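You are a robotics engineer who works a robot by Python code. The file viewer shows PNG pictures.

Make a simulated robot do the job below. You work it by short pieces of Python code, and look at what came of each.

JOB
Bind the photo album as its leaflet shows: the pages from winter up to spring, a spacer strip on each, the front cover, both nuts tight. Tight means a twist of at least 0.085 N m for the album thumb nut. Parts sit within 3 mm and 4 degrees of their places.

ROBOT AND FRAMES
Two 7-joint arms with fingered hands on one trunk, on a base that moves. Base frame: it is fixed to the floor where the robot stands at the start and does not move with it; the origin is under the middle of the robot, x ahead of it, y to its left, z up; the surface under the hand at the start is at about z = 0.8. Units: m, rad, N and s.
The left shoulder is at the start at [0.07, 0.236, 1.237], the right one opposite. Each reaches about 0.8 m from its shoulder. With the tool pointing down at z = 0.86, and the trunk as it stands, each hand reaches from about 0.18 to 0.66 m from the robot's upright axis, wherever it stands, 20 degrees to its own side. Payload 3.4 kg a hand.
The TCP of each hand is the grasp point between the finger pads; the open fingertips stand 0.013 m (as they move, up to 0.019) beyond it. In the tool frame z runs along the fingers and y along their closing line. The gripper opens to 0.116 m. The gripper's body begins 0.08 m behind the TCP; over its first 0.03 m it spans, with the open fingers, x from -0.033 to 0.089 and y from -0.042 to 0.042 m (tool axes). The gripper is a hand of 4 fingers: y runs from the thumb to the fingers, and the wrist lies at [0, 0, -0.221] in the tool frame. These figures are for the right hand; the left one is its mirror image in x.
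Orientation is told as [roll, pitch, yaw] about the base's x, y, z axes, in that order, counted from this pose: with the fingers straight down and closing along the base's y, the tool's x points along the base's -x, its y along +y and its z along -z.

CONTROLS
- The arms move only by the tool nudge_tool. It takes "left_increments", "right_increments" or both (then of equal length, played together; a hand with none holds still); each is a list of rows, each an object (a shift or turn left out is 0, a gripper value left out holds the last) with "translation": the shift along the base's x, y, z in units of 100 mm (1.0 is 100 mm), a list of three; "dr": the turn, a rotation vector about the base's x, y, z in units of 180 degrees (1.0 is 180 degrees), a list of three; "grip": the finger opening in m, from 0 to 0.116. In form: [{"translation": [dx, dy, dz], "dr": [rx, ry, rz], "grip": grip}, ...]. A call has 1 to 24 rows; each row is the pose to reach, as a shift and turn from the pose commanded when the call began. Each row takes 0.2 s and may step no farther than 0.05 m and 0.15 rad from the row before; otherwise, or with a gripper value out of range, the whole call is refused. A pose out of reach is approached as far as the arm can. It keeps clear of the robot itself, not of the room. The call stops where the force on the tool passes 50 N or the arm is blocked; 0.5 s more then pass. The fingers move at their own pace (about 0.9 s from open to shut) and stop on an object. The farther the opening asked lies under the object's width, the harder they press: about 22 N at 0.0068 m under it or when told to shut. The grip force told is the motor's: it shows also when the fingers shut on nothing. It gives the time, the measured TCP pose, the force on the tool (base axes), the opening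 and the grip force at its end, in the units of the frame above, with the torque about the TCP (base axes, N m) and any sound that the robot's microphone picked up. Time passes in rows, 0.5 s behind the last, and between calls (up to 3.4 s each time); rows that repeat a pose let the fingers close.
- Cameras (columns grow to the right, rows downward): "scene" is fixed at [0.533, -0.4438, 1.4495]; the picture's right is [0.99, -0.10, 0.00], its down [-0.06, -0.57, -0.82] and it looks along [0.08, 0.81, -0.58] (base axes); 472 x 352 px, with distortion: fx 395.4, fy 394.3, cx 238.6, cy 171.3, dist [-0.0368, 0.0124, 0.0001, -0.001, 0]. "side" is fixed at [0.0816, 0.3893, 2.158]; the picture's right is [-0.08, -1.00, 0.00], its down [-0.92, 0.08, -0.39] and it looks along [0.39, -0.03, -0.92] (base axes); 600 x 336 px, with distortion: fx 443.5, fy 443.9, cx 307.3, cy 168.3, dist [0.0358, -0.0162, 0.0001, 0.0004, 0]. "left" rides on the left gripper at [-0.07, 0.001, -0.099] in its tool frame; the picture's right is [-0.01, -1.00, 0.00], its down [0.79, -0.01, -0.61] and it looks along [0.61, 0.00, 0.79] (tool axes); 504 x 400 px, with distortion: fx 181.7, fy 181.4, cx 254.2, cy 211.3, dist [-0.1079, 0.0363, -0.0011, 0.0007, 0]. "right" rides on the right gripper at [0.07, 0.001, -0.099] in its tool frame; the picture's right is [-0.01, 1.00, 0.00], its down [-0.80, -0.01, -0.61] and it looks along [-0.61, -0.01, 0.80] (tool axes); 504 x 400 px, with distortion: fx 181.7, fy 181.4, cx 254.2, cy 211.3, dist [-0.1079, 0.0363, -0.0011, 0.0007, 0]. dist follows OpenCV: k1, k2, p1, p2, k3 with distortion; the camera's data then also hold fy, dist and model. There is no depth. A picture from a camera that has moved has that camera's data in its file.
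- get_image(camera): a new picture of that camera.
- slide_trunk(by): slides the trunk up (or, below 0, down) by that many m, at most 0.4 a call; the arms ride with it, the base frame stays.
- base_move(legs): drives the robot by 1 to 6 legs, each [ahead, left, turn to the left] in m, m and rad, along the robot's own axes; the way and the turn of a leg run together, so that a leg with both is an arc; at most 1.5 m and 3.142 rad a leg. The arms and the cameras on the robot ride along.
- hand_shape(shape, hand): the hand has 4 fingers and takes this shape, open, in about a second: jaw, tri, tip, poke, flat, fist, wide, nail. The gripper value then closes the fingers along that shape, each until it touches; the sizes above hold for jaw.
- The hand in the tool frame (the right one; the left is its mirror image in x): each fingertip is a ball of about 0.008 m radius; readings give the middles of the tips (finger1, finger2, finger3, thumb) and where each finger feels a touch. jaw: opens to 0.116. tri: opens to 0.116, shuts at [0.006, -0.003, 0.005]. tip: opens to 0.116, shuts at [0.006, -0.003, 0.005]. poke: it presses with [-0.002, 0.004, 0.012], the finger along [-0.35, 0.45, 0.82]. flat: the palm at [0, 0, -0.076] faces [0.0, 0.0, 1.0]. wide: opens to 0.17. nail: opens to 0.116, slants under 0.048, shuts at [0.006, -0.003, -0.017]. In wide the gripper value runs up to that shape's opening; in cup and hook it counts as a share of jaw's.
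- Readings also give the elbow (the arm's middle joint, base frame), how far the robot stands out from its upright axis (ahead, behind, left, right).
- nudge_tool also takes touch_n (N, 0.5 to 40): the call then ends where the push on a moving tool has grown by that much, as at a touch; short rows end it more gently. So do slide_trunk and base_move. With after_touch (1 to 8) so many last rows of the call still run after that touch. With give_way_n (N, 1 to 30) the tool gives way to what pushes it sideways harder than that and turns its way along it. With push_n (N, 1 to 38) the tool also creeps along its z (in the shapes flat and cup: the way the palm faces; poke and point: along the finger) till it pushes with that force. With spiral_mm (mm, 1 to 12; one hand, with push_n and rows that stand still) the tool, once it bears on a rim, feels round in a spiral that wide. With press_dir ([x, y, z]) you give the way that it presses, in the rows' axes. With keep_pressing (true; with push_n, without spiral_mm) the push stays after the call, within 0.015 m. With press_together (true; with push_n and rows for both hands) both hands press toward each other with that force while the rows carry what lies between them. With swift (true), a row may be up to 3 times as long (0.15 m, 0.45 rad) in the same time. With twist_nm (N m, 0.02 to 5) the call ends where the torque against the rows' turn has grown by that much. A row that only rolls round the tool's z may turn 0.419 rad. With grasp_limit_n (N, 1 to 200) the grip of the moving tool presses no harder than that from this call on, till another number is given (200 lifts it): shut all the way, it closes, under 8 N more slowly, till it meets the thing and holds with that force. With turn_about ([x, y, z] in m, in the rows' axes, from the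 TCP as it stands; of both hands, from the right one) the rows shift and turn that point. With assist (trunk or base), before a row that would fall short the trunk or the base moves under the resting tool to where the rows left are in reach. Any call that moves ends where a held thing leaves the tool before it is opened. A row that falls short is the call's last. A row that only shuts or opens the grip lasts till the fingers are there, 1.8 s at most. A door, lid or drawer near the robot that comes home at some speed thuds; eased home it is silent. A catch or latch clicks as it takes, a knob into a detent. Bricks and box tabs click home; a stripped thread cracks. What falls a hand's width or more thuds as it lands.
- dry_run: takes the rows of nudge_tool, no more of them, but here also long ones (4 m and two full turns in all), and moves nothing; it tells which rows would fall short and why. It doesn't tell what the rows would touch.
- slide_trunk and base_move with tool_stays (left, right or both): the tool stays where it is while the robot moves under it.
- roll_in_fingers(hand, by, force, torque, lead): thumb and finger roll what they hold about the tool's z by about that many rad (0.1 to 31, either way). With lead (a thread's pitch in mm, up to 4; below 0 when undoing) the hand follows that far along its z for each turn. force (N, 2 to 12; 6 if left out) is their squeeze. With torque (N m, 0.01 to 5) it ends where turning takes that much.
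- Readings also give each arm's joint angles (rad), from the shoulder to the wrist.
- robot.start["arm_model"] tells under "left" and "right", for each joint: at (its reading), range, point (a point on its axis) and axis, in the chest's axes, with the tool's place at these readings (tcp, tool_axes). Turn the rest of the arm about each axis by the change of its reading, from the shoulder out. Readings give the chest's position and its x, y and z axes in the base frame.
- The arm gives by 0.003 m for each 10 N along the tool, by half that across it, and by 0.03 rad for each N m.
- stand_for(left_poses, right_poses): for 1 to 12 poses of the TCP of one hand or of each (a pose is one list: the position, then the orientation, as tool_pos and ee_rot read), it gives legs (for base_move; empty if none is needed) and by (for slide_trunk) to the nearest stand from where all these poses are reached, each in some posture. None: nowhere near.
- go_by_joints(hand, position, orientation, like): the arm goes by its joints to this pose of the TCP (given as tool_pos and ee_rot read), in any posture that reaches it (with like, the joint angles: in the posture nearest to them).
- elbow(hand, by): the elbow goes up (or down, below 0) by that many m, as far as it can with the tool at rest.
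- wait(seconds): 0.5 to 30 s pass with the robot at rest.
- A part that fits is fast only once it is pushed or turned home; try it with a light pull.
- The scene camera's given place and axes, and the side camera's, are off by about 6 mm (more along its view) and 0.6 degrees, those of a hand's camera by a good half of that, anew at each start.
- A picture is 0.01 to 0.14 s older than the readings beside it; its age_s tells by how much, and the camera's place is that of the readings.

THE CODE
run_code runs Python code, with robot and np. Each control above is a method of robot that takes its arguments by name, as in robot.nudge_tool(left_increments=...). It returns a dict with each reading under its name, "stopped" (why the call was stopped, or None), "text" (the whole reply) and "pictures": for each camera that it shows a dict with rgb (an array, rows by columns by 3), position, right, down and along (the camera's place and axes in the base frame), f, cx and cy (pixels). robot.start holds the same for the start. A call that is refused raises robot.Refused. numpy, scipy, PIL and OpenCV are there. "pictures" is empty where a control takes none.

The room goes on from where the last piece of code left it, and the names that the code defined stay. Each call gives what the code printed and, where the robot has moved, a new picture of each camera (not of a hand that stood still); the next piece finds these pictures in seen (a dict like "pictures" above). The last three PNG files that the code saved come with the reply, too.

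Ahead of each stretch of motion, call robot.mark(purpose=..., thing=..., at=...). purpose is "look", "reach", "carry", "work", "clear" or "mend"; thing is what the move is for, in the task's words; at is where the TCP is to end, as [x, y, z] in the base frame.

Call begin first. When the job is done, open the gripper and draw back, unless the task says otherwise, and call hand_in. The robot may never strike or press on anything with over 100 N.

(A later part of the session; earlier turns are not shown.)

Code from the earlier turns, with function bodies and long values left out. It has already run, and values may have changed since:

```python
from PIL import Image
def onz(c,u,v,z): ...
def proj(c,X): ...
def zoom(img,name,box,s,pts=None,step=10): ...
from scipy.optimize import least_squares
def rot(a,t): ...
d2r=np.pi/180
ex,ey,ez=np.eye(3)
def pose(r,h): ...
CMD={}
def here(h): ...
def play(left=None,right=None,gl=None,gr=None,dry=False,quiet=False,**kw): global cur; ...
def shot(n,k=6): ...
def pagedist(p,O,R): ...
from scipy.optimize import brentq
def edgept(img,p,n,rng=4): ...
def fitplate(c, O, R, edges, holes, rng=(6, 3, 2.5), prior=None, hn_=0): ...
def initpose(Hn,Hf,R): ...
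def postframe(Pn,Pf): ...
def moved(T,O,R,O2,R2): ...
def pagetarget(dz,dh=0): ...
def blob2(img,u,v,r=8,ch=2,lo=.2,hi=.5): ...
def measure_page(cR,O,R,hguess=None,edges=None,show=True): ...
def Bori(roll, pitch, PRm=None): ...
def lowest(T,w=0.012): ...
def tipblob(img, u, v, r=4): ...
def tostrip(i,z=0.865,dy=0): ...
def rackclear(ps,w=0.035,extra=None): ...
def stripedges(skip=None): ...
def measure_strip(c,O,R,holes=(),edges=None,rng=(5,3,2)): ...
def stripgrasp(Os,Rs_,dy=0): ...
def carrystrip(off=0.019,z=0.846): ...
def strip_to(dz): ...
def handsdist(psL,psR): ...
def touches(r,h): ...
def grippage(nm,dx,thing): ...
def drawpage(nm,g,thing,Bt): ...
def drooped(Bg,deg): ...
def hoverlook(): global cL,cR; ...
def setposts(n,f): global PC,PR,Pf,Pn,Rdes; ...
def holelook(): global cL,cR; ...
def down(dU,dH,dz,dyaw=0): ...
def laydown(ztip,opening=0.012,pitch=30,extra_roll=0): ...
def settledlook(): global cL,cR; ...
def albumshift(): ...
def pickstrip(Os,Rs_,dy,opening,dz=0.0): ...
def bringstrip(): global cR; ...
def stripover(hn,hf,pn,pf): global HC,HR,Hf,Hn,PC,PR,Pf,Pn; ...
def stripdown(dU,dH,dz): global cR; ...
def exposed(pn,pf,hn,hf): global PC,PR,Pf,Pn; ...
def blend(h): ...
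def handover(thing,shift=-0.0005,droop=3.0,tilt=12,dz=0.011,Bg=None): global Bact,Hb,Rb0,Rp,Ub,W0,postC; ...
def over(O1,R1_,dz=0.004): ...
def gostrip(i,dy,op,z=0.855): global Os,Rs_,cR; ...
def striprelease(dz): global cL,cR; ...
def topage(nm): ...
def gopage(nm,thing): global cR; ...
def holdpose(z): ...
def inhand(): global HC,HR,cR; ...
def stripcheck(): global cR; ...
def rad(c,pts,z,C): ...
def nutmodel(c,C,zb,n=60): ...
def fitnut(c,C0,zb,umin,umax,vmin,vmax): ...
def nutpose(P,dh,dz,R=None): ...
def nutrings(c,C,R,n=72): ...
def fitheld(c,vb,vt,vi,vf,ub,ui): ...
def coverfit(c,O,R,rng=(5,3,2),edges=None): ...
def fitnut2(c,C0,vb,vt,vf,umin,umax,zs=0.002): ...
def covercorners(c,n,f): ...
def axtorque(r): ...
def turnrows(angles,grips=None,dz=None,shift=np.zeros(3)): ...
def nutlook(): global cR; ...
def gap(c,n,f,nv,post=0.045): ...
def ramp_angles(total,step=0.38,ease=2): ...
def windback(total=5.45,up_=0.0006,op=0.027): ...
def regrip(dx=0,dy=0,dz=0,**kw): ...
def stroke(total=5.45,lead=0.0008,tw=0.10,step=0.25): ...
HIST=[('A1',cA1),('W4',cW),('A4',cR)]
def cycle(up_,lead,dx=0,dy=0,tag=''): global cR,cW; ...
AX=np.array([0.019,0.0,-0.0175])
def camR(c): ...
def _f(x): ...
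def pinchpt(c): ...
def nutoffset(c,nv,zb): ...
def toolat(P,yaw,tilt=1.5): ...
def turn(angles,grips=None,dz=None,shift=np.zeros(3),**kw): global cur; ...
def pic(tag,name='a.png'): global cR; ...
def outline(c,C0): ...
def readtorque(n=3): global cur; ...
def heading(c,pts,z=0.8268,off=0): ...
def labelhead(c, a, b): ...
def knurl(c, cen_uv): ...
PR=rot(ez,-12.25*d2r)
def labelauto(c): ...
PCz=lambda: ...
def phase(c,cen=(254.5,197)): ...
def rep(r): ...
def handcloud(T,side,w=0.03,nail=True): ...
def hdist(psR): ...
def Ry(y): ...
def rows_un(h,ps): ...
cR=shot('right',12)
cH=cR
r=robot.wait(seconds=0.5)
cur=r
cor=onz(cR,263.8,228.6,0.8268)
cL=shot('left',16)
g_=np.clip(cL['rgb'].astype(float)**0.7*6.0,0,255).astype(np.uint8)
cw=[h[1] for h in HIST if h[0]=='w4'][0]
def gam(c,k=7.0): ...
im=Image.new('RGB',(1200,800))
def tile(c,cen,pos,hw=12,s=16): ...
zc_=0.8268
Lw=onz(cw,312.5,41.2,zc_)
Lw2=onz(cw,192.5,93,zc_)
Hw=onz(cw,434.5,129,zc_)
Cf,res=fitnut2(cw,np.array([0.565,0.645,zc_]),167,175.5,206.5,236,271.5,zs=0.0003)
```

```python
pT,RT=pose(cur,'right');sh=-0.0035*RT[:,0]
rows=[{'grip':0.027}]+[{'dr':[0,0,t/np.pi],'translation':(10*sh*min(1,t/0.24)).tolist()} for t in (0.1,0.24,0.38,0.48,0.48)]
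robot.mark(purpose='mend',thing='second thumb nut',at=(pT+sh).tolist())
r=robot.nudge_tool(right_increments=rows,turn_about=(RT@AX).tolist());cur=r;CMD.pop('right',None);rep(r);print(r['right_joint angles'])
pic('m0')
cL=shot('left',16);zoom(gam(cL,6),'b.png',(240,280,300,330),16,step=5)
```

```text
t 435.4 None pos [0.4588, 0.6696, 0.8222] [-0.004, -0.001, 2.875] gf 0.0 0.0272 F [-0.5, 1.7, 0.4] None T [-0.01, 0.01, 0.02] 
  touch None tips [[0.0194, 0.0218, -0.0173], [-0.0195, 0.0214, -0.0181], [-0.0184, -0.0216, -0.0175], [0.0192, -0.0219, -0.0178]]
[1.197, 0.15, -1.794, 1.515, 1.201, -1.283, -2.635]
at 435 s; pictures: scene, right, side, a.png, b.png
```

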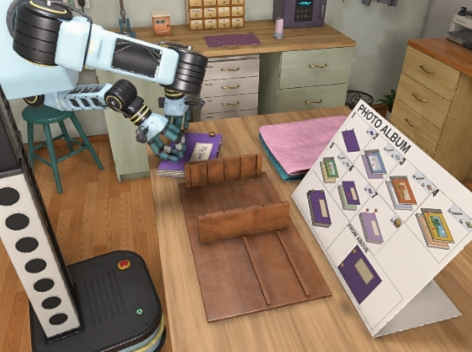

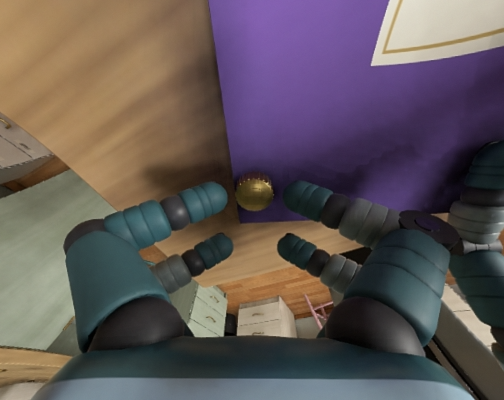

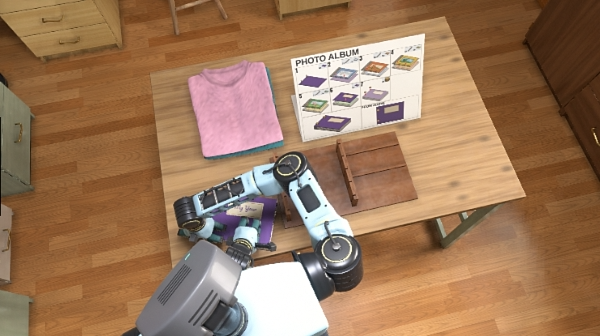

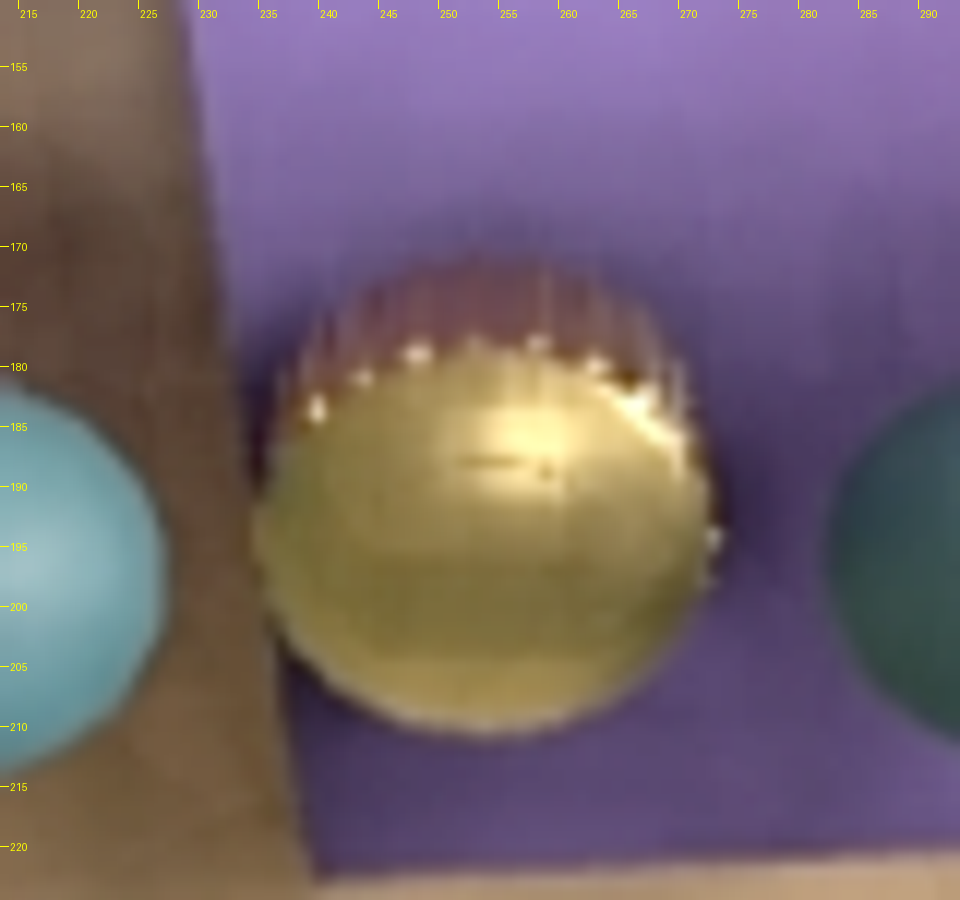

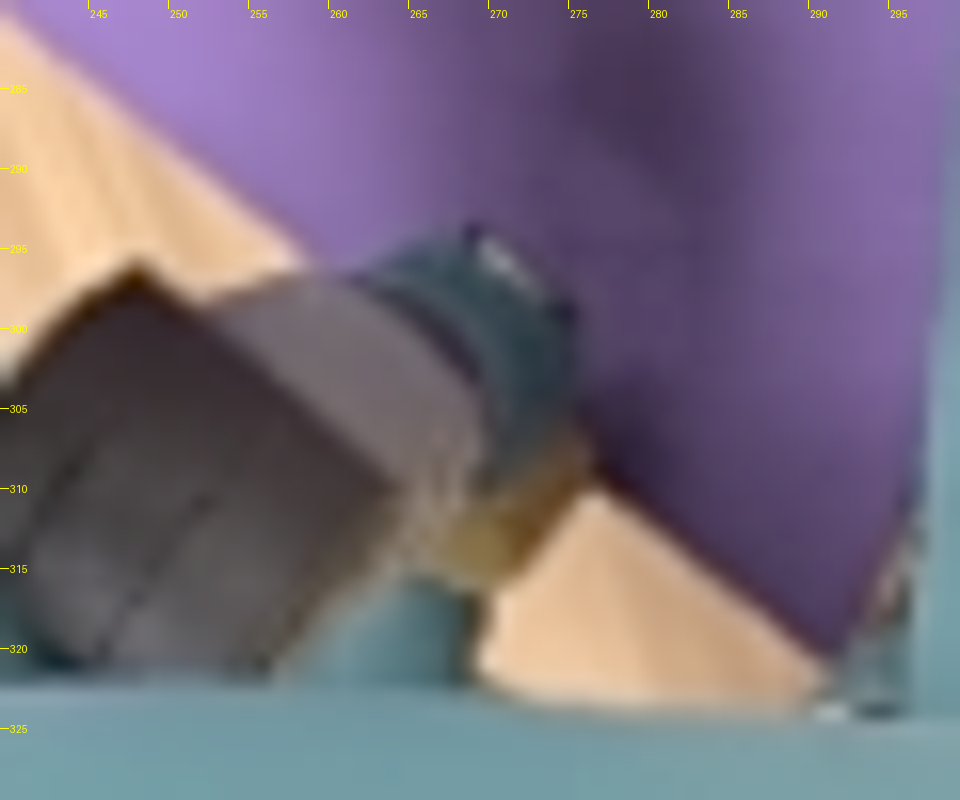

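```python
C,res=fitnut2(cR,np.r_[pinchpt(cR)[:2],0.830],170.3,179,211.2,234.5,273.3,zs=0.004);cor=onz(cR,239.6,223.2,0.8258)
pT,RT=pose(cur,'right')
print(C.round(4),res.round(2),'nut-corner',((C-cor)@PR*1000).round(1),'nut-pinch tool',((C-pinchpt(cR))@RT*1000).round(1))
for zb in (0.829,0.830,0.831,0.832):
    C,res=fitnut2(cR,np.r_[pinchpt(cR)[:2],zb],170.3,179,211.2,234.5,273.3,zs=0.0001)
    print(zb,res.round(2),'nut-corner',((C-cor)@PR*1000).round(1),'nut-pinch tool',((C-pinchpt(cR))@RT*1000).round(1))
print(cur['left_ft_force'])
```

```text
[0.4778 0.6678 0.831 ] [ 0.46 -0.47  0.03  0.06 -0.06  0.24] nut-corner [ 29.4 -11.4   5.2] nut-pinch tool [ 0.3 -0.2  9.1]
0.829 [ 0.77 -0.33 -0.59  0.52 -0.52  0.05] nut-corner [ 28.3 -11.3   3.2] nut-pinch tool [-0.8 -0.2 11.1]
0.83 [ 0.61 -0.4  -0.28  0.29 -0.29  0.03] nut-corner [ 28.8 -11.4   4.2] nut-pinch tool [-0.2 -0.2 10.1]
0.831 [ 0.45 -0.47  0.04  0.05 -0.05  0.01] nut-corner [ 29.4 -11.4   5.2] nut-pinch tool [ 0.3 -0.2  9.1]
0.832 [ 0.29 -0.54  0.37 -0.2   0.2  -0.02] nut-corner [ 29.9 -11.5   6.2] nut-pinch tool [ 0.8 -0.2  8.1]
[-0.9, 1.1, 7.6]
at 435 s; pictures: none, as the robot has not moved
```

```python
robot.mark(purpose='work',thing='second thumb nut',at=pose(cur,'right')[0].tolist())
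if regrip(0,0,-0.0008,grasp_limit_n=6):
    pic('g0','b.png');print(cur['right_tool_pos'])
    r=stroke(5.45,lead=0.0008,tw=0.10)
    pic('s0')
```

```text
grip 6.2 [[0.0187, 0.0088, -0.0181], None, None, [0.0191, -0.0089, -0.0173]] [0.1, 1.2, -0.1] [[0.0198, 0.015, -0.018], [-0.0192, 0.0066, -0.0173], [-0.0191, -0.007, -0.0178], [0.0192, -0.0148, -0.0167]]
[0.4592, 0.6708, 0.821]
t 442.5 stopped: None | yaw [-0.004, 0.002, -2.578] q7 2.414 F [0.0, -1.2, -0.1] T [0.01, -0.03, 0.02] gf 6.1 torque about nut 0.039
  axis [0.4795 0.666  0.8372] moved mm [ 1.9  0.3 -1.2] touch [[0.0178, 0.0092, -0.0177], None, None, [0.0194, -0.0087, -0.0177]] tips [0.0198, 0.015, -0.018] [0.0191, -0.0139, -0.018] left F [-1.1, 0.6, 8.5]
at 442 s; pictures: scene, right, side, b.png, a.png
```

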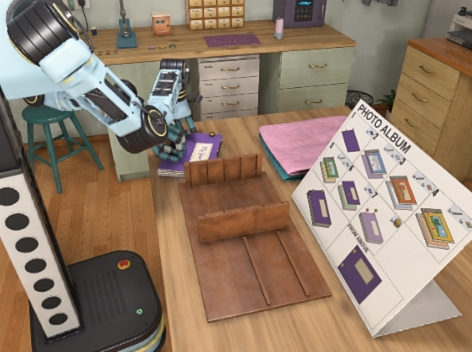

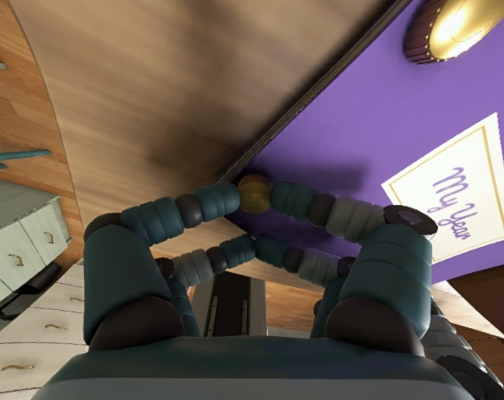

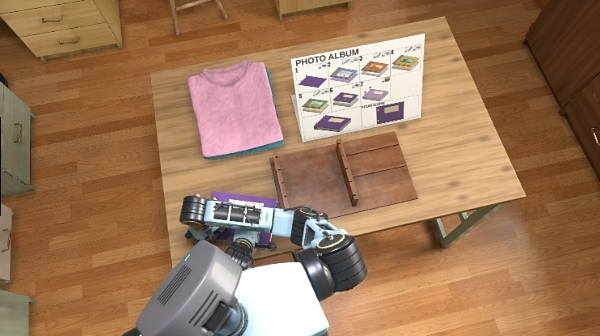

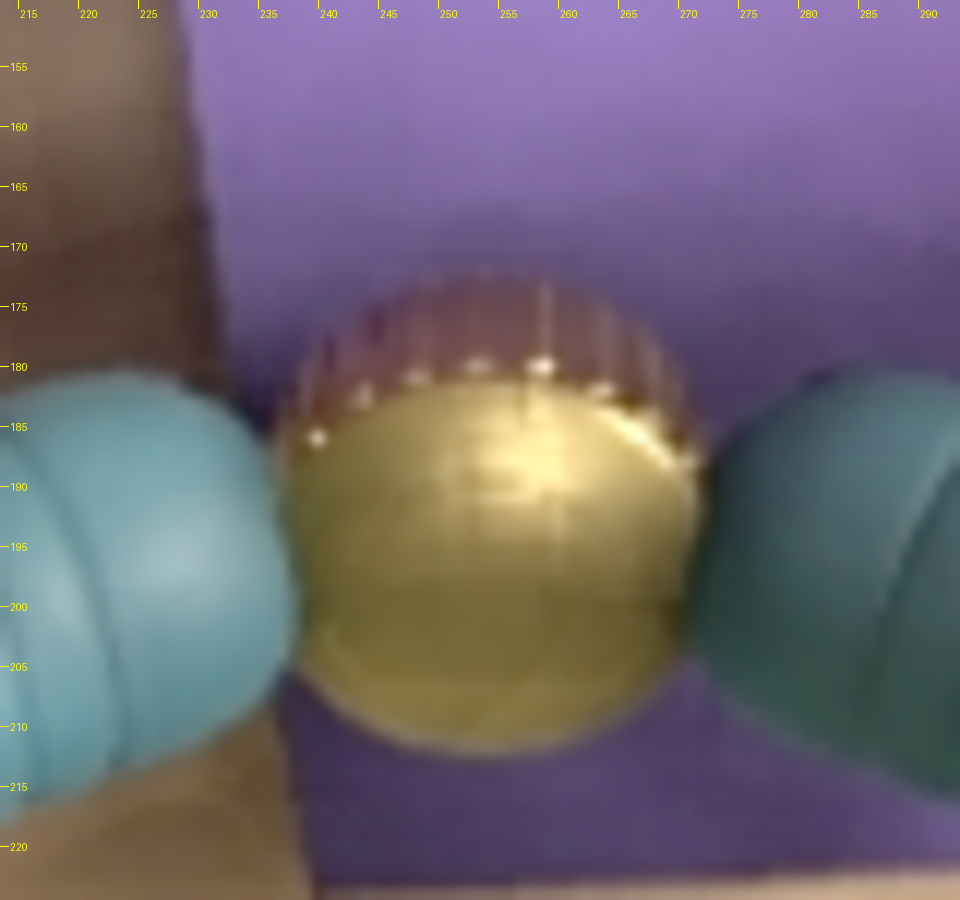

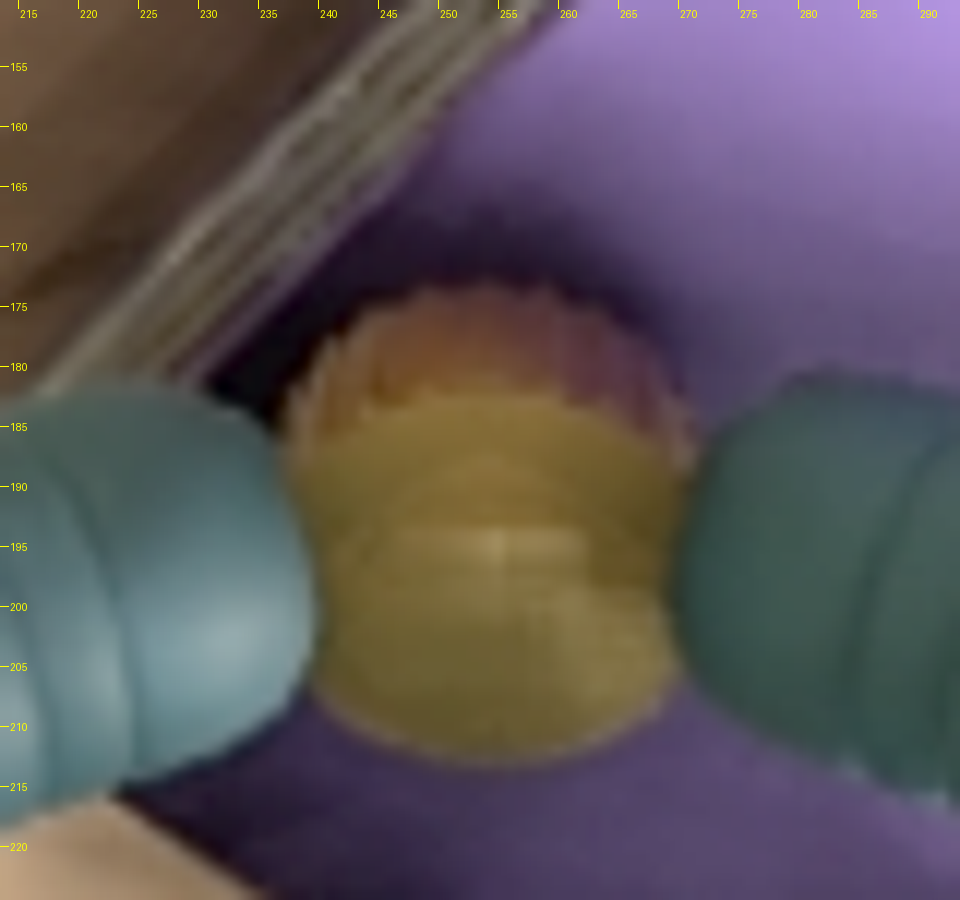

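```python
def measure(tag):
    g_=pic(tag);pT,RT=pose(cur,'right');Pp=pinchpt(cR)
    C=outline(cR,Pp-0.0095*ez);d=(C-Pp)@RT*1000
    b,t,i=nutrings(cR,C,np.eye(3),36)
    zoom(g_,'a.png',(214,150,294,235),11,step=5,pts=np.r_[t,b[b[:,1]<b[:,1].mean()-2]])
    print(tag,'nut',C.round(4),'nut-pinch tool mm',d.round(1),'TCP',pT,'v',b[:,1].min().round(1),t[:,1].max().round(1),'u',((t[:,0].min()+t[:,0].max())/2).round(1))
    return d
r=windback(5.40,up_=0.0003);print(r['right_joint angles'],r['right_elbow'])
d=measure('m1')
```

```text
t 448.3 stopped: None | yaw [-0.007, 0.001, 2.825] q7 -2.594 F [0.3, 0.2, 0.3] T [-0.04, -0.02, 0.01] gf 0.0 torque about nut 0.005
  axis [0.4776 0.6666 0.838 ] moved mm [-1.9  0.6  0.8] touch None tips [0.0189, 0.0218, -0.0174] [0.0187, -0.0222, -0.017] left F [-0.6, 0.6, 8.8]
[1.183, 0.145, -1.787, 1.501, 1.187, -1.285, -2.594] [0.4971, 0.3813, 1.1351]
m1 nut [0.4768 0.6688 0.8283] nut-pinch tool mm [-1.   0.5  9.6] TCP [0.4596 0.6726 0.8205] v 172.7 212.6 u 255.1
at 448 s; pictures: scene, right, side, a.png
```

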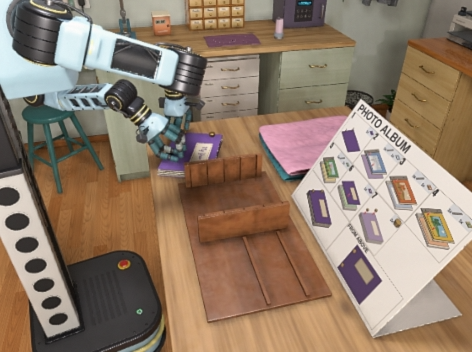

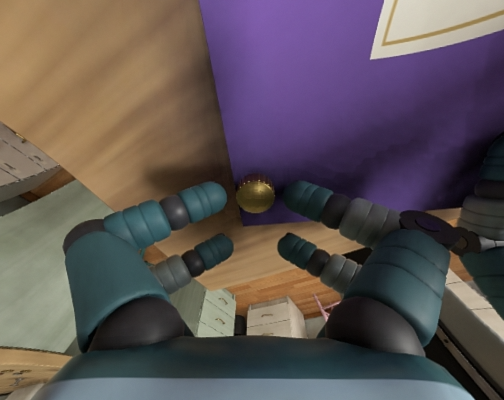

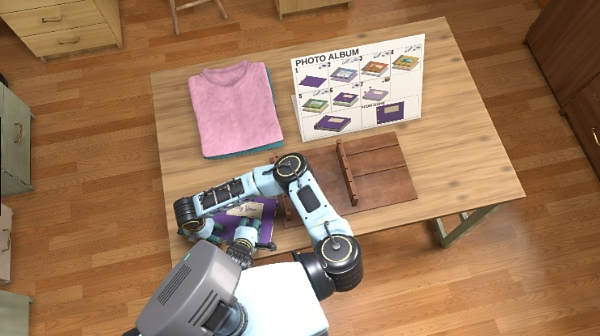

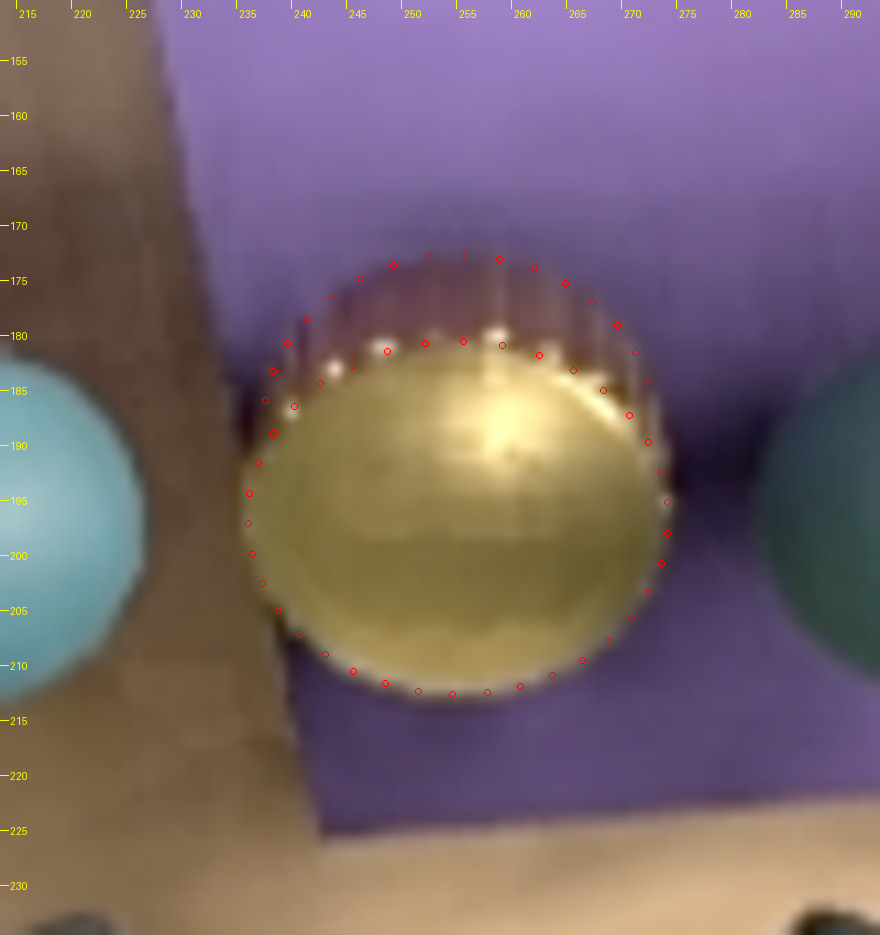

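```python
def subcorner(c,uv,dirs,L=(4,30)):
    # intersect two straight edges (fitted on the cover plane) that leave the corner along dirs
    P0=onz(c,*uv,0.826)
    for it in range(2):
        lines=[]
        for dv in dirs:
            Q=[]
            for s_ in np.linspace(L[0],L[1],14):
                p=proj(c,np.array([P0+dv*s_/1000,P0+dv*(s_+1)/1000]));tg=p[1]-p[0];tg/=np.linalg.norm(tg);nn=np.array([-tg[1],tg[0]])
                e,g=edgept(c['rgb'],p[0],nn,3 if it==0 else 2)
                if e is not None and g>3: Q.append(onz(c,*e,0.826))
            Q=np.array(Q);n_=np.cross(ez,dv);x=(Q-P0)@dv;y=(Q-P0)@n_
            k=least_squares(lambda k:k[0]+k[1]*x-y,[0,0],loss='cauchy',f_scale=0.0002).x
            lines.append((P0+k[0]*n_,dv+k[1]*n_))
        t=np.linalg.lstsq(np.c_[lines[0][1],-lines[1][1]],lines[1][0]-lines[0][0],rcond=None)[0];P0=lines[0][0]+t[0]*lines[0][1]
    return proj(c,P0[None])[0],[np.degrees(np.arctan2(l[1][1],l[1][0])) for l in lines]
def height(c,verbose=True):
    U_,H_=PR[:,0],PR[:,1];Pp=pinchpt(c);C=outline(c,Pp-0.0095*ez)
    post=np.r_[C[:2],0.826]
    co,a1=subcorner(c,proj(c,(post-0.029*U_+0.0114*H_)[None])[0],[U_,-H_],L=(3,17))
    la,a2=subcorner(c,proj(c,(post+0.0505*U_-0.049*H_)[None])[0],[U_,-H_],L=(3,20))
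    zc=brentq(lambda z:np.linalg.norm(onz(c,*la,z)-onz(c,*co,z))-0.1002,0.80,0.85);cor=onz(c,*co,zc)
    uv=proj(c,(C+0.006*ez)[None])[0]
    zb=brentq(lambda z:(onz(c,*uv,z+0.006)-cor)@U_-0.0292,0.80,0.85);Cb=onz(c,*uv,zb+0.006)-0.006*ez
    RT=pose(cur,'right')[1];d=(Cb-Pp)@RT*1000
    print('corner',co.round(1),'label',la.round(1),'cover z',round(zc,4),'nut above cover',round((zb-zc)*1000,2),'(outline',round((C[2]-zc)*1000,1),') H',round((Cb-cor)@H_*1000,1),'nut-pinch',d.round(1),'pinch above cover',round((Pp[2]-zc)*1000,1),'heading',round(a2[0],2),round(a2[1]+90,2))
    return d,(zb-zc)*1000,(Pp[2]-zc)*1000
for tag in ('m0','m1'): height([h[1] for h in HIST if h[0]==tag][0])
```

```text
corner [239.2 223. ] label [369.9  66.4] cover z 0.8266 nut above cover 5.17 (outline 2.5 ) H -11.6 nut-pinch [ 1.  -0.2  8.3] pinch above cover 13.5 heading -11.88 -12.3
corner [242.4 226. ] label [368.9  60.2] cover z 0.8261 nut above cover 4.53 (outline 2.1 ) H -11.5 nut-pinch [0.5 0.5 7.2] pinch above cover 11.7 heading -12.63 -12.35
at 448 s; pictures: none, as the robot has not moved
```

```python
def cyc(dx,dy,dz,lead,tag,total=5.4,up_=0.0003,tilt=0,lim=6):
    a=here('right');RT=a[1];R2_=RT@rot(ey,-tilt*d2r);b=(a[0]+RT@AX+dx*RT[:,0]+dy*RT[:,1]+dz*ez-R2_@AX,R2_)
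    r=play(right=[b,b,b],gr=[None,0.0,0.0],quiet=True,grasp_limit_n=lim);print('grip',r['right_gripper_force'],r.get('right_touch'),r['right_ft_force'],r['right_tool_pos'])
    pic('g'+tag,'c.png')
    if touches(r,'right')<2: return
    r=stroke(total,lead=lead,tw=0.10);pic('s'+tag,'b.png')
    if r['stopped']: return
    r=windback(total,up_=up_);measure('m'+tag);height(cR)
cyc(0,0.0004,0,0.0007,'2')
```

```text
grip 5.1 [[0.0182, 0.0094, -0.018], None, None, [0.0192, -0.0092, -0.018]] [0.8, 0.0, 0.3] [0.459, 0.672, 0.8213]
t 455.4 stopped: None | yaw [-0.004, -0.001, -2.573] q7 2.41 F [0.4, 1.0, 0.3] T [-0.04, -0.01, 0.02] gf 3.1 torque about nut 0.008
  axis [0.4778 0.6651 0.8378] moved mm [ 0.8 -0.9 -1. ] touch [[0.0177, 0.0091, -0.0176], None, None, [0.0192, -0.0099, -0.0184]] tips [0.018, 0.0154, -0.0176] [0.0188, -0.0153, -0.0184] left F [-1.3, -1.0, 8.9]
t 461.0 stopped: None | yaw [-0.007, 0.0, 2.827] q7 -2.59 F [-0.1, -0.4, -0.2] T [0.01, -0.01, -0.01] gf 0.0 torque about nut -0.002
  axis [0.48   0.6659 0.8386] moved mm [2.3 0.8 0.8] touch None tips [0.0184, 0.0217, -0.0183] [0.0186, -0.0222, -0.0171] left F [-0.5, 0.3, 8.2]
m2 nut [0.4756 0.6688 0.8285] nut-pinch tool mm [-1.1  0.4 10.4] TCP [0.462  0.6719 0.8211] v 172.1 211.8 u 255.0
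Traceback (most recent call last):
  File "code213", line 9, in <module>
    cyc(0,0.0004,0,0.0007,'2')
    ~~~^^^^^^^^^^^^^^^^^^^^^^^
  File "code213", line 8, in cyc
    r=windback(total,up_=up_);measure('m'+tag);height(cR)
                                               ~~~~~~^^^^
  File "code212", line 21, in height
    la,a2=subcorner(c,proj(c,(post+0.0505*U_-0.049*H_)[None])[0],[U_,-H_],L=(3,20))
          ~~~~~~~~~^^^^^^^^^^^^^^^^^^^^^^^^^^^^^^^^^^^^^^^^^^^^^^^^^^^^^^^^^^^^^^^^
  File "code212", line 12, in subcorner
    Q=np.array(Q);n_=np.cross(ez,dv);x=(Q-P0)@dv;y=(Q-P0)@n_
                                        ~^~~
ValueError: operands could not be broadcast together with shapes (0,) (3,)
at 461 s; pictures: scene, side, c.png, b.png, a.png
```

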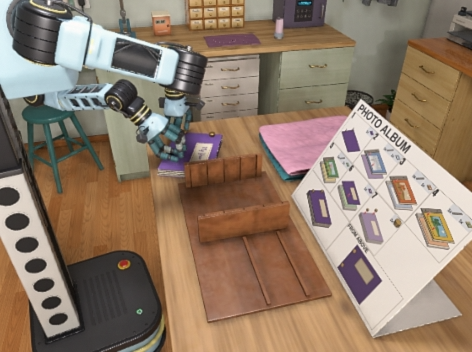

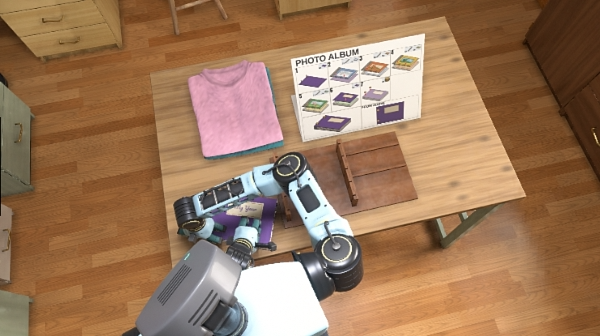

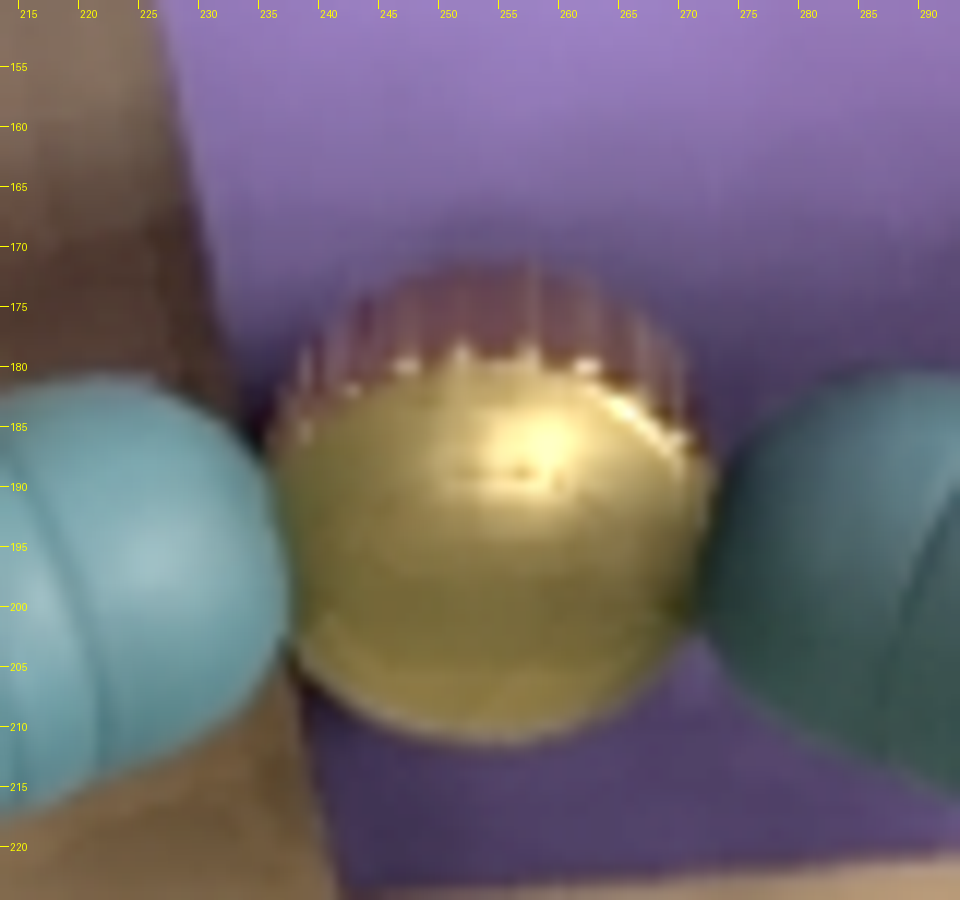

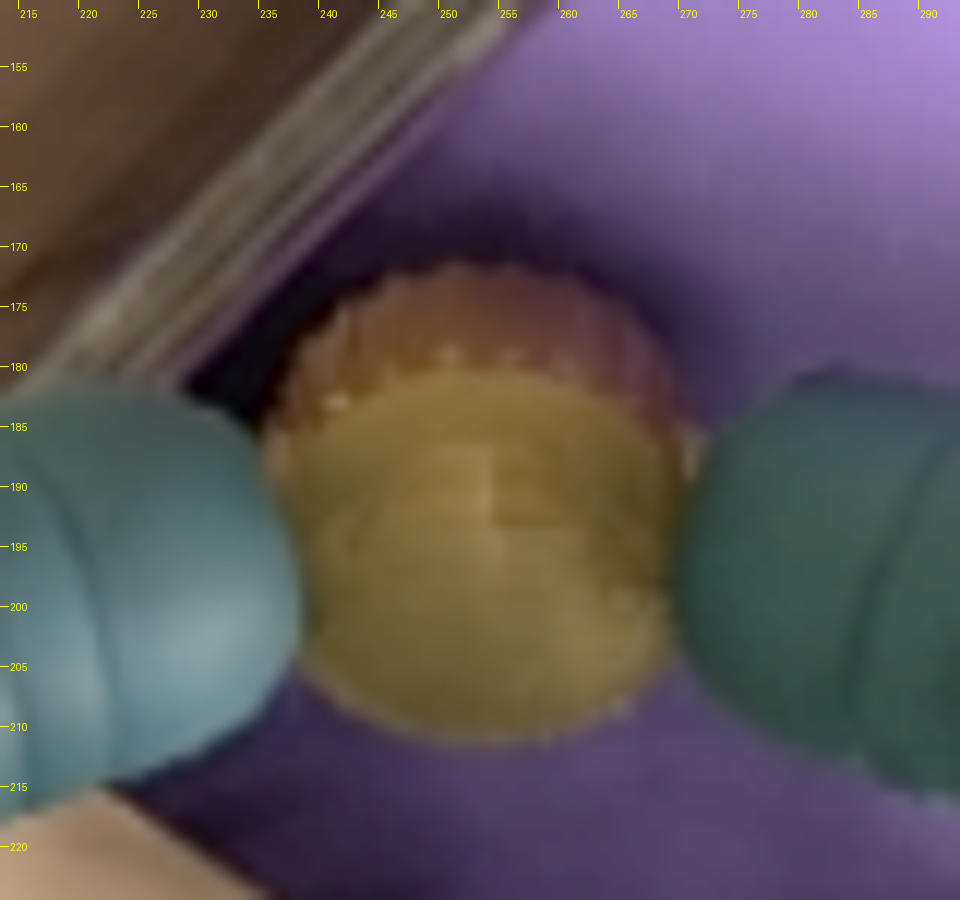

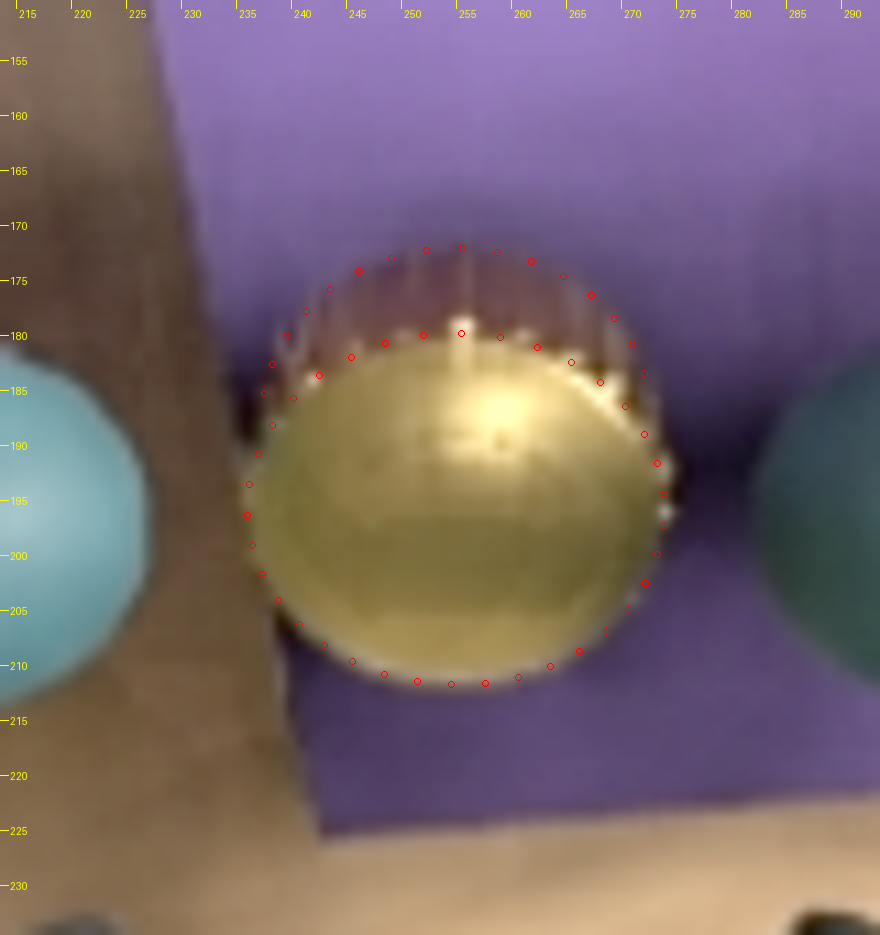

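```python
def height(c,co0=(242.5,226),la0=None):
    U_,H_=PR[:,0],PR[:,1];Pp=pinchpt(c);C=outline(c,Pp-0.0095*ez)
    post=onz(c,*proj(c,C[None]+0.006*ez)[0],0.8355);post[2]=0.826
    co,a1=subcorner(c,proj(c,(post-0.029*U_+0.0114*H_)[None])[0],[U_,-H_],L=(3,17))
    # label corner: the bright blob's pixel nearest to the cover's spine corner
    g=c['rgb'].astype(float);m=(g[:,:,1]>0.85*g[:,:,2])&(g[:,:,1]>130)&(g[:,:,2]>0.8*g[:,:,0]);m[110:]=False;m[:,:320]=False
    vv,uu=np.nonzero(m);k=np.argmin(uu-vv*1.0)
    la,a2=subcorner(c,(uu[k],vv[k]),[U_,-H_],L=(3,20))
    zc=brentq(lambda z:np.linalg.norm(onz(c,*la,z)-onz(c,*co,z))-0.1002,0.80,0.85);cor=onz(c,*co,zc)
    uv=proj(c,(C+0.006*ez)[None])[0]
    zb=brentq(lambda z:(onz(c,*uv,z+0.006)-cor)@U_-0.0287,0.80,0.85);Cb=onz(c,*uv,zb+0.006)-0.006*ez
    RT=pose(cur,'right')[1];d=(Cb-Pp)@RT*1000
    print('corner',co.round(1),'label',la.round(1),'cover z',round(zc,4),'nut above cover',round((zb-zc)*1000,2),'(outline',round((C[2]-zc)*1000,1),') H',round((Cb-cor)@H_*1000,1),'nut-pinch',d.round(1),'pinch above cover',round((Pp[2]-zc)*1000,1),'heading',round(a2[0],2),round(a2[1]+90,2))
    return d,(zb-zc)*1000,(Pp[2]-zc)*1000
for tag in ('m0','m1','m2'): height([h[1] for h in HIST if h[0]==tag][0])
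cyc(-0.0002,0.0003,-0.0005,0.0006,'3',tilt=1.0)
```

```text
corner [239.2 223. ] label [369.9  65.6] cover z 0.8267 nut above cover 4.41 (outline 2.4 ) H -11.5 nut-pinch [ 0.6 -0.2  8.9] pinch above cover 13.3 heading -12.46 -12.21
corner [242.4 226. ] label [369.5  59.4] cover z 0.8264 nut above cover 3.83 (outline 1.8 ) H -11.4 nut-pinch [0.2 0.5 7.6] pinch above cover 11.4 heading -11.26 -12.03
corner [242. 226.] label [369.5  58.9] cover z 0.8277 nut above cover 3.17 (outline 0.8 ) H -11.6 nut-pinch [0.4 0.4 8.1] pinch above cover 11.2 heading -11.65 -12.08
grip 0.0 [[0.0183, 0.0095, -0.0165], None, None, [0.0197, -0.009, -0.0181]] [0.0, -0.4, -0.7] [0.4597, 0.6717, 0.8202]
t 468.1 stopped: None | yaw [-0.005, -0.019, -2.577] q7 2.405 F [-0.1, 0.6, 0.5] T [0.03, -0.03, 0.03] gf 3.0 torque about nut 0.019
  axis [0.4778 0.6654 0.8362] moved mm [-0.3 -0.3 -1.1] touch [[0.0182, 0.0075, -0.0184], None, None, [0.0195, -0.0101, -0.018]] tips [0.0189, 0.0148, -0.0174] [0.0193, -0.0157, -0.0181] left F [0.1, -0.7, 8.0]
t 473.7 stopped: None | yaw [-0.005, -0.016, 2.827] q7 -2.599 F [0.8, 1.0, -0.1] T [-0.01, 0.04, 0.01] gf 0.1 torque about nut -0.013
  axis [0.4781 0.6658 0.8363] moved mm [0.3 0.4 0.1] touch None tips [0.0194, 0.0214, -0.0186] [0.0188, -0.0217, -0.0168] left F [-0.5, 0.5, 8.1]
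m3 nut [0.4759 0.6685 0.827 ] nut-pinch tool mm [-0.3 -0.   9.3] TCP [0.4598 0.6718 0.8191] v 171.7 211.8 u 254.2
corner [241.1 226.3] label [372.2  56. ] cover z 0.8265 nut above cover 2.47 (outline 0.5 ) H -11.7 nut-pinch [ 1.  -0.   7.3] pinch above cover 9.8 heading -12.53 -12.24
at 474 s; pictures: scene, side, c.png, b.png, a.png
```

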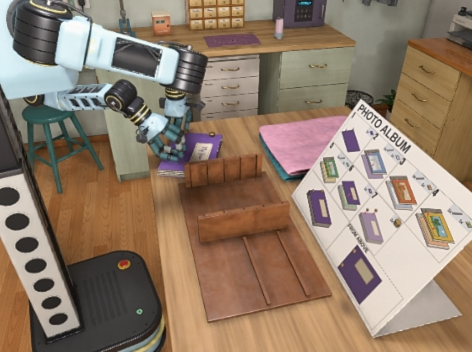

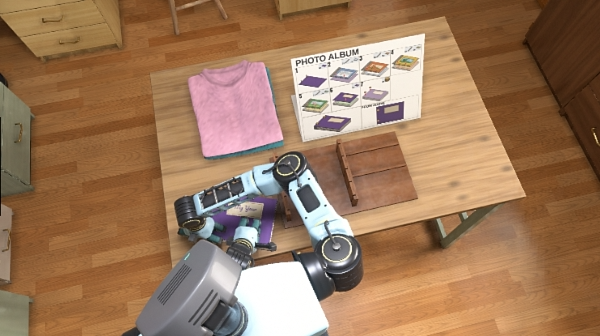

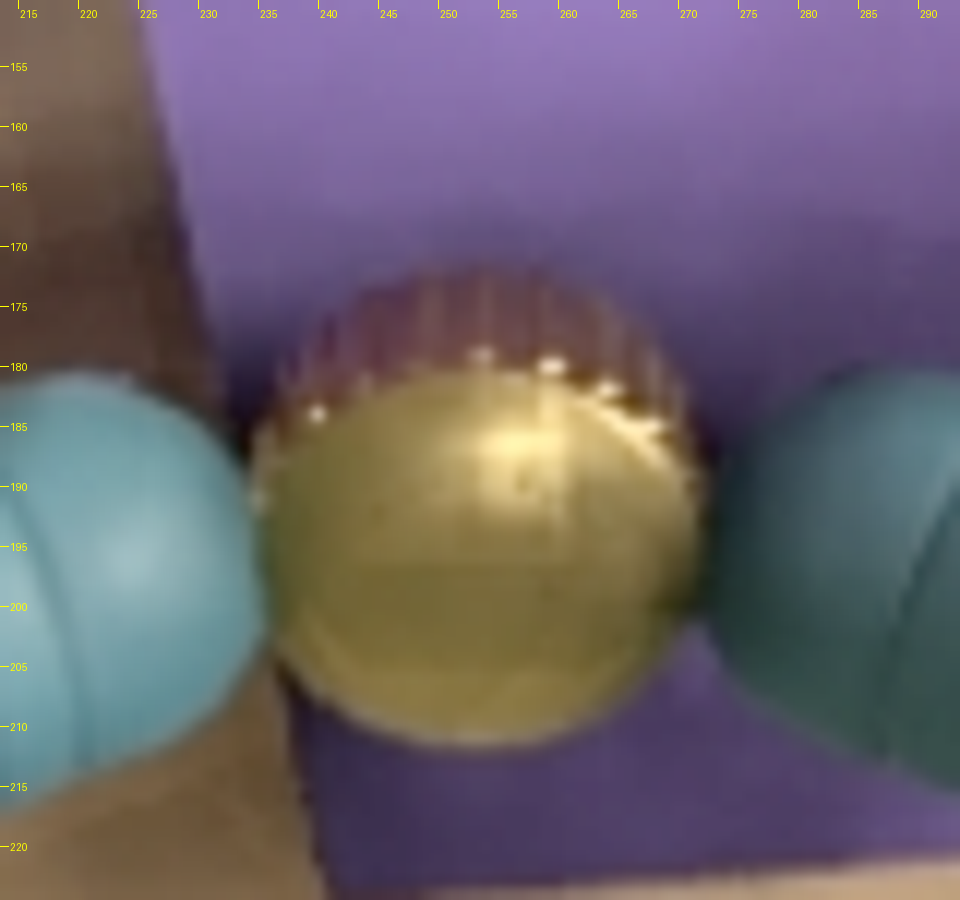

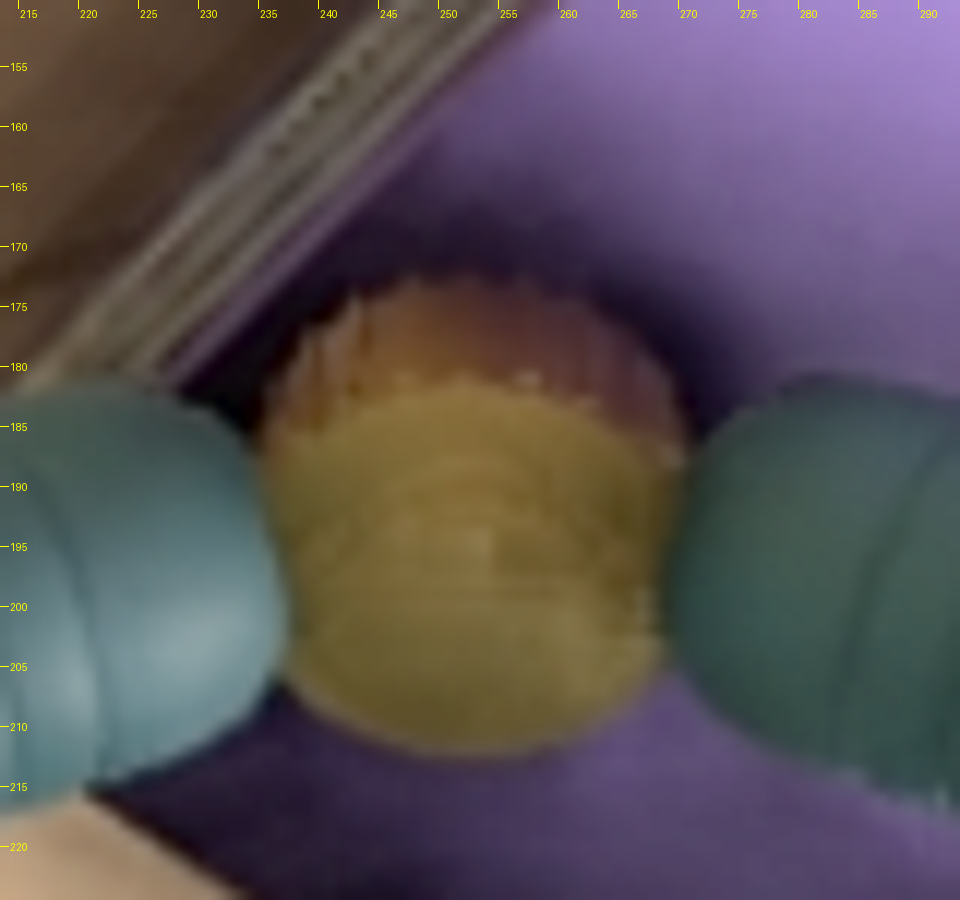

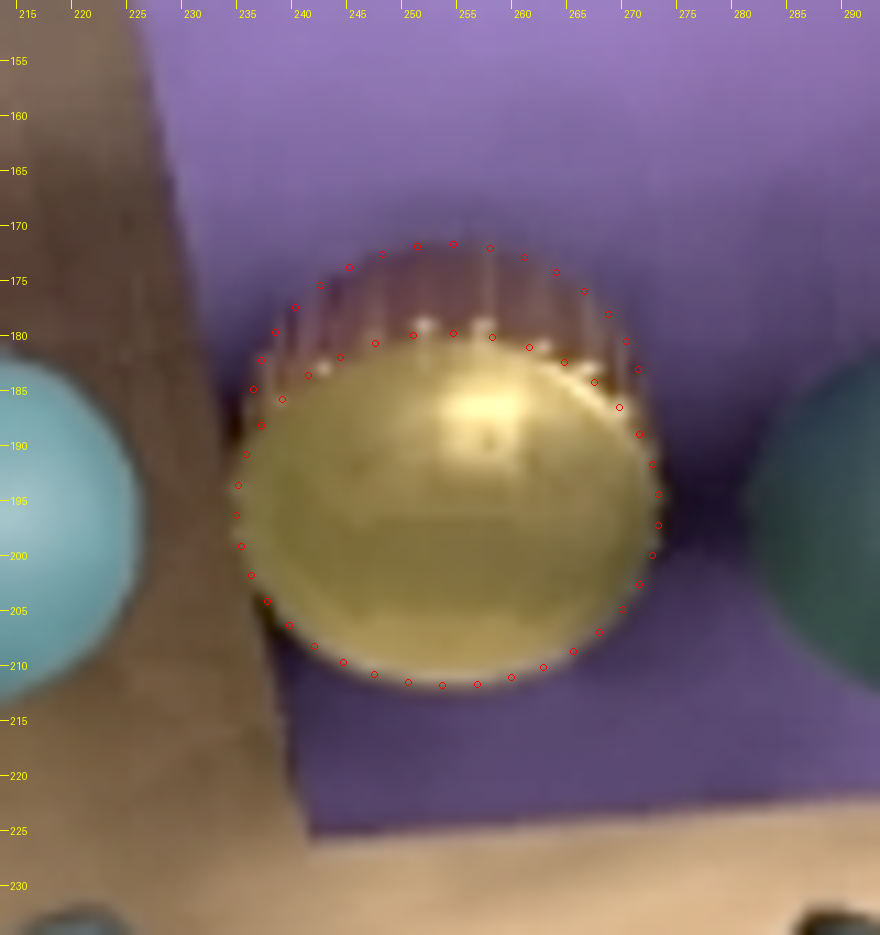

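```python
cyc(0.0003,0.0,0.0,0.0004,'4',up_=0.0004,lim=7)
```

```text
grip 6.7 [[0.0193, 0.0093, -0.0182], None, None, [0.0188, -0.0093, -0.0175]] [0.3, 1.4, 0.5] [0.4602, 0.6715, 0.8187]
t 480.7 stopped: None | yaw [-0.001, -0.016, -2.576] q7 2.424 F [-1.4, 1.2, -0.1] T [-0.02, -0.03, 0.05] gf 2.2 torque about nut 0.016
  axis [0.4784 0.6645 0.8379] moved mm [-0.1 -0.9  2. ] touch [[0.018, 0.0087, -0.0176], None, None, [0.0189, -0.0086, -0.0164]] tips [0.0194, 0.0148, -0.0178] [0.0192, -0.0154, -0.0174] left F [-0.4, -0.2, 8.5]
t 486.4 stopped: None | yaw [-0.006, -0.017, 2.826] q7 -2.602 F [0.3, -0.4, -0.1] T [0.02, 0.03, 0.02] gf 0.0 torque about nut 0.025
  axis [0.4777 0.6658 0.8372] moved mm [-0.7  1.3 -0.7] touch None tips [0.0189, 0.0203, -0.0181] [0.0186, -0.0215, -0.0166] left F [-1.7, -0.1, 7.7]
m4 nut [0.4762 0.6692 0.8273] nut-pinch tool mm [-0.9 -0.6 11. ] TCP [0.4594 0.6719 0.82  ] v 171.5 210.9 u 252.9
corner [240.4 225.9] label [368.4  58.7] cover z 0.8274 nut above cover 1.82 (outline -0.2 ) H -11.6 nut-pinch [ 0.3 -0.6  9. ] pinch above cover 10.9 heading -12.99 -12.12
at 486 s; pictures: scene, side, c.png, b.png, a.png
```

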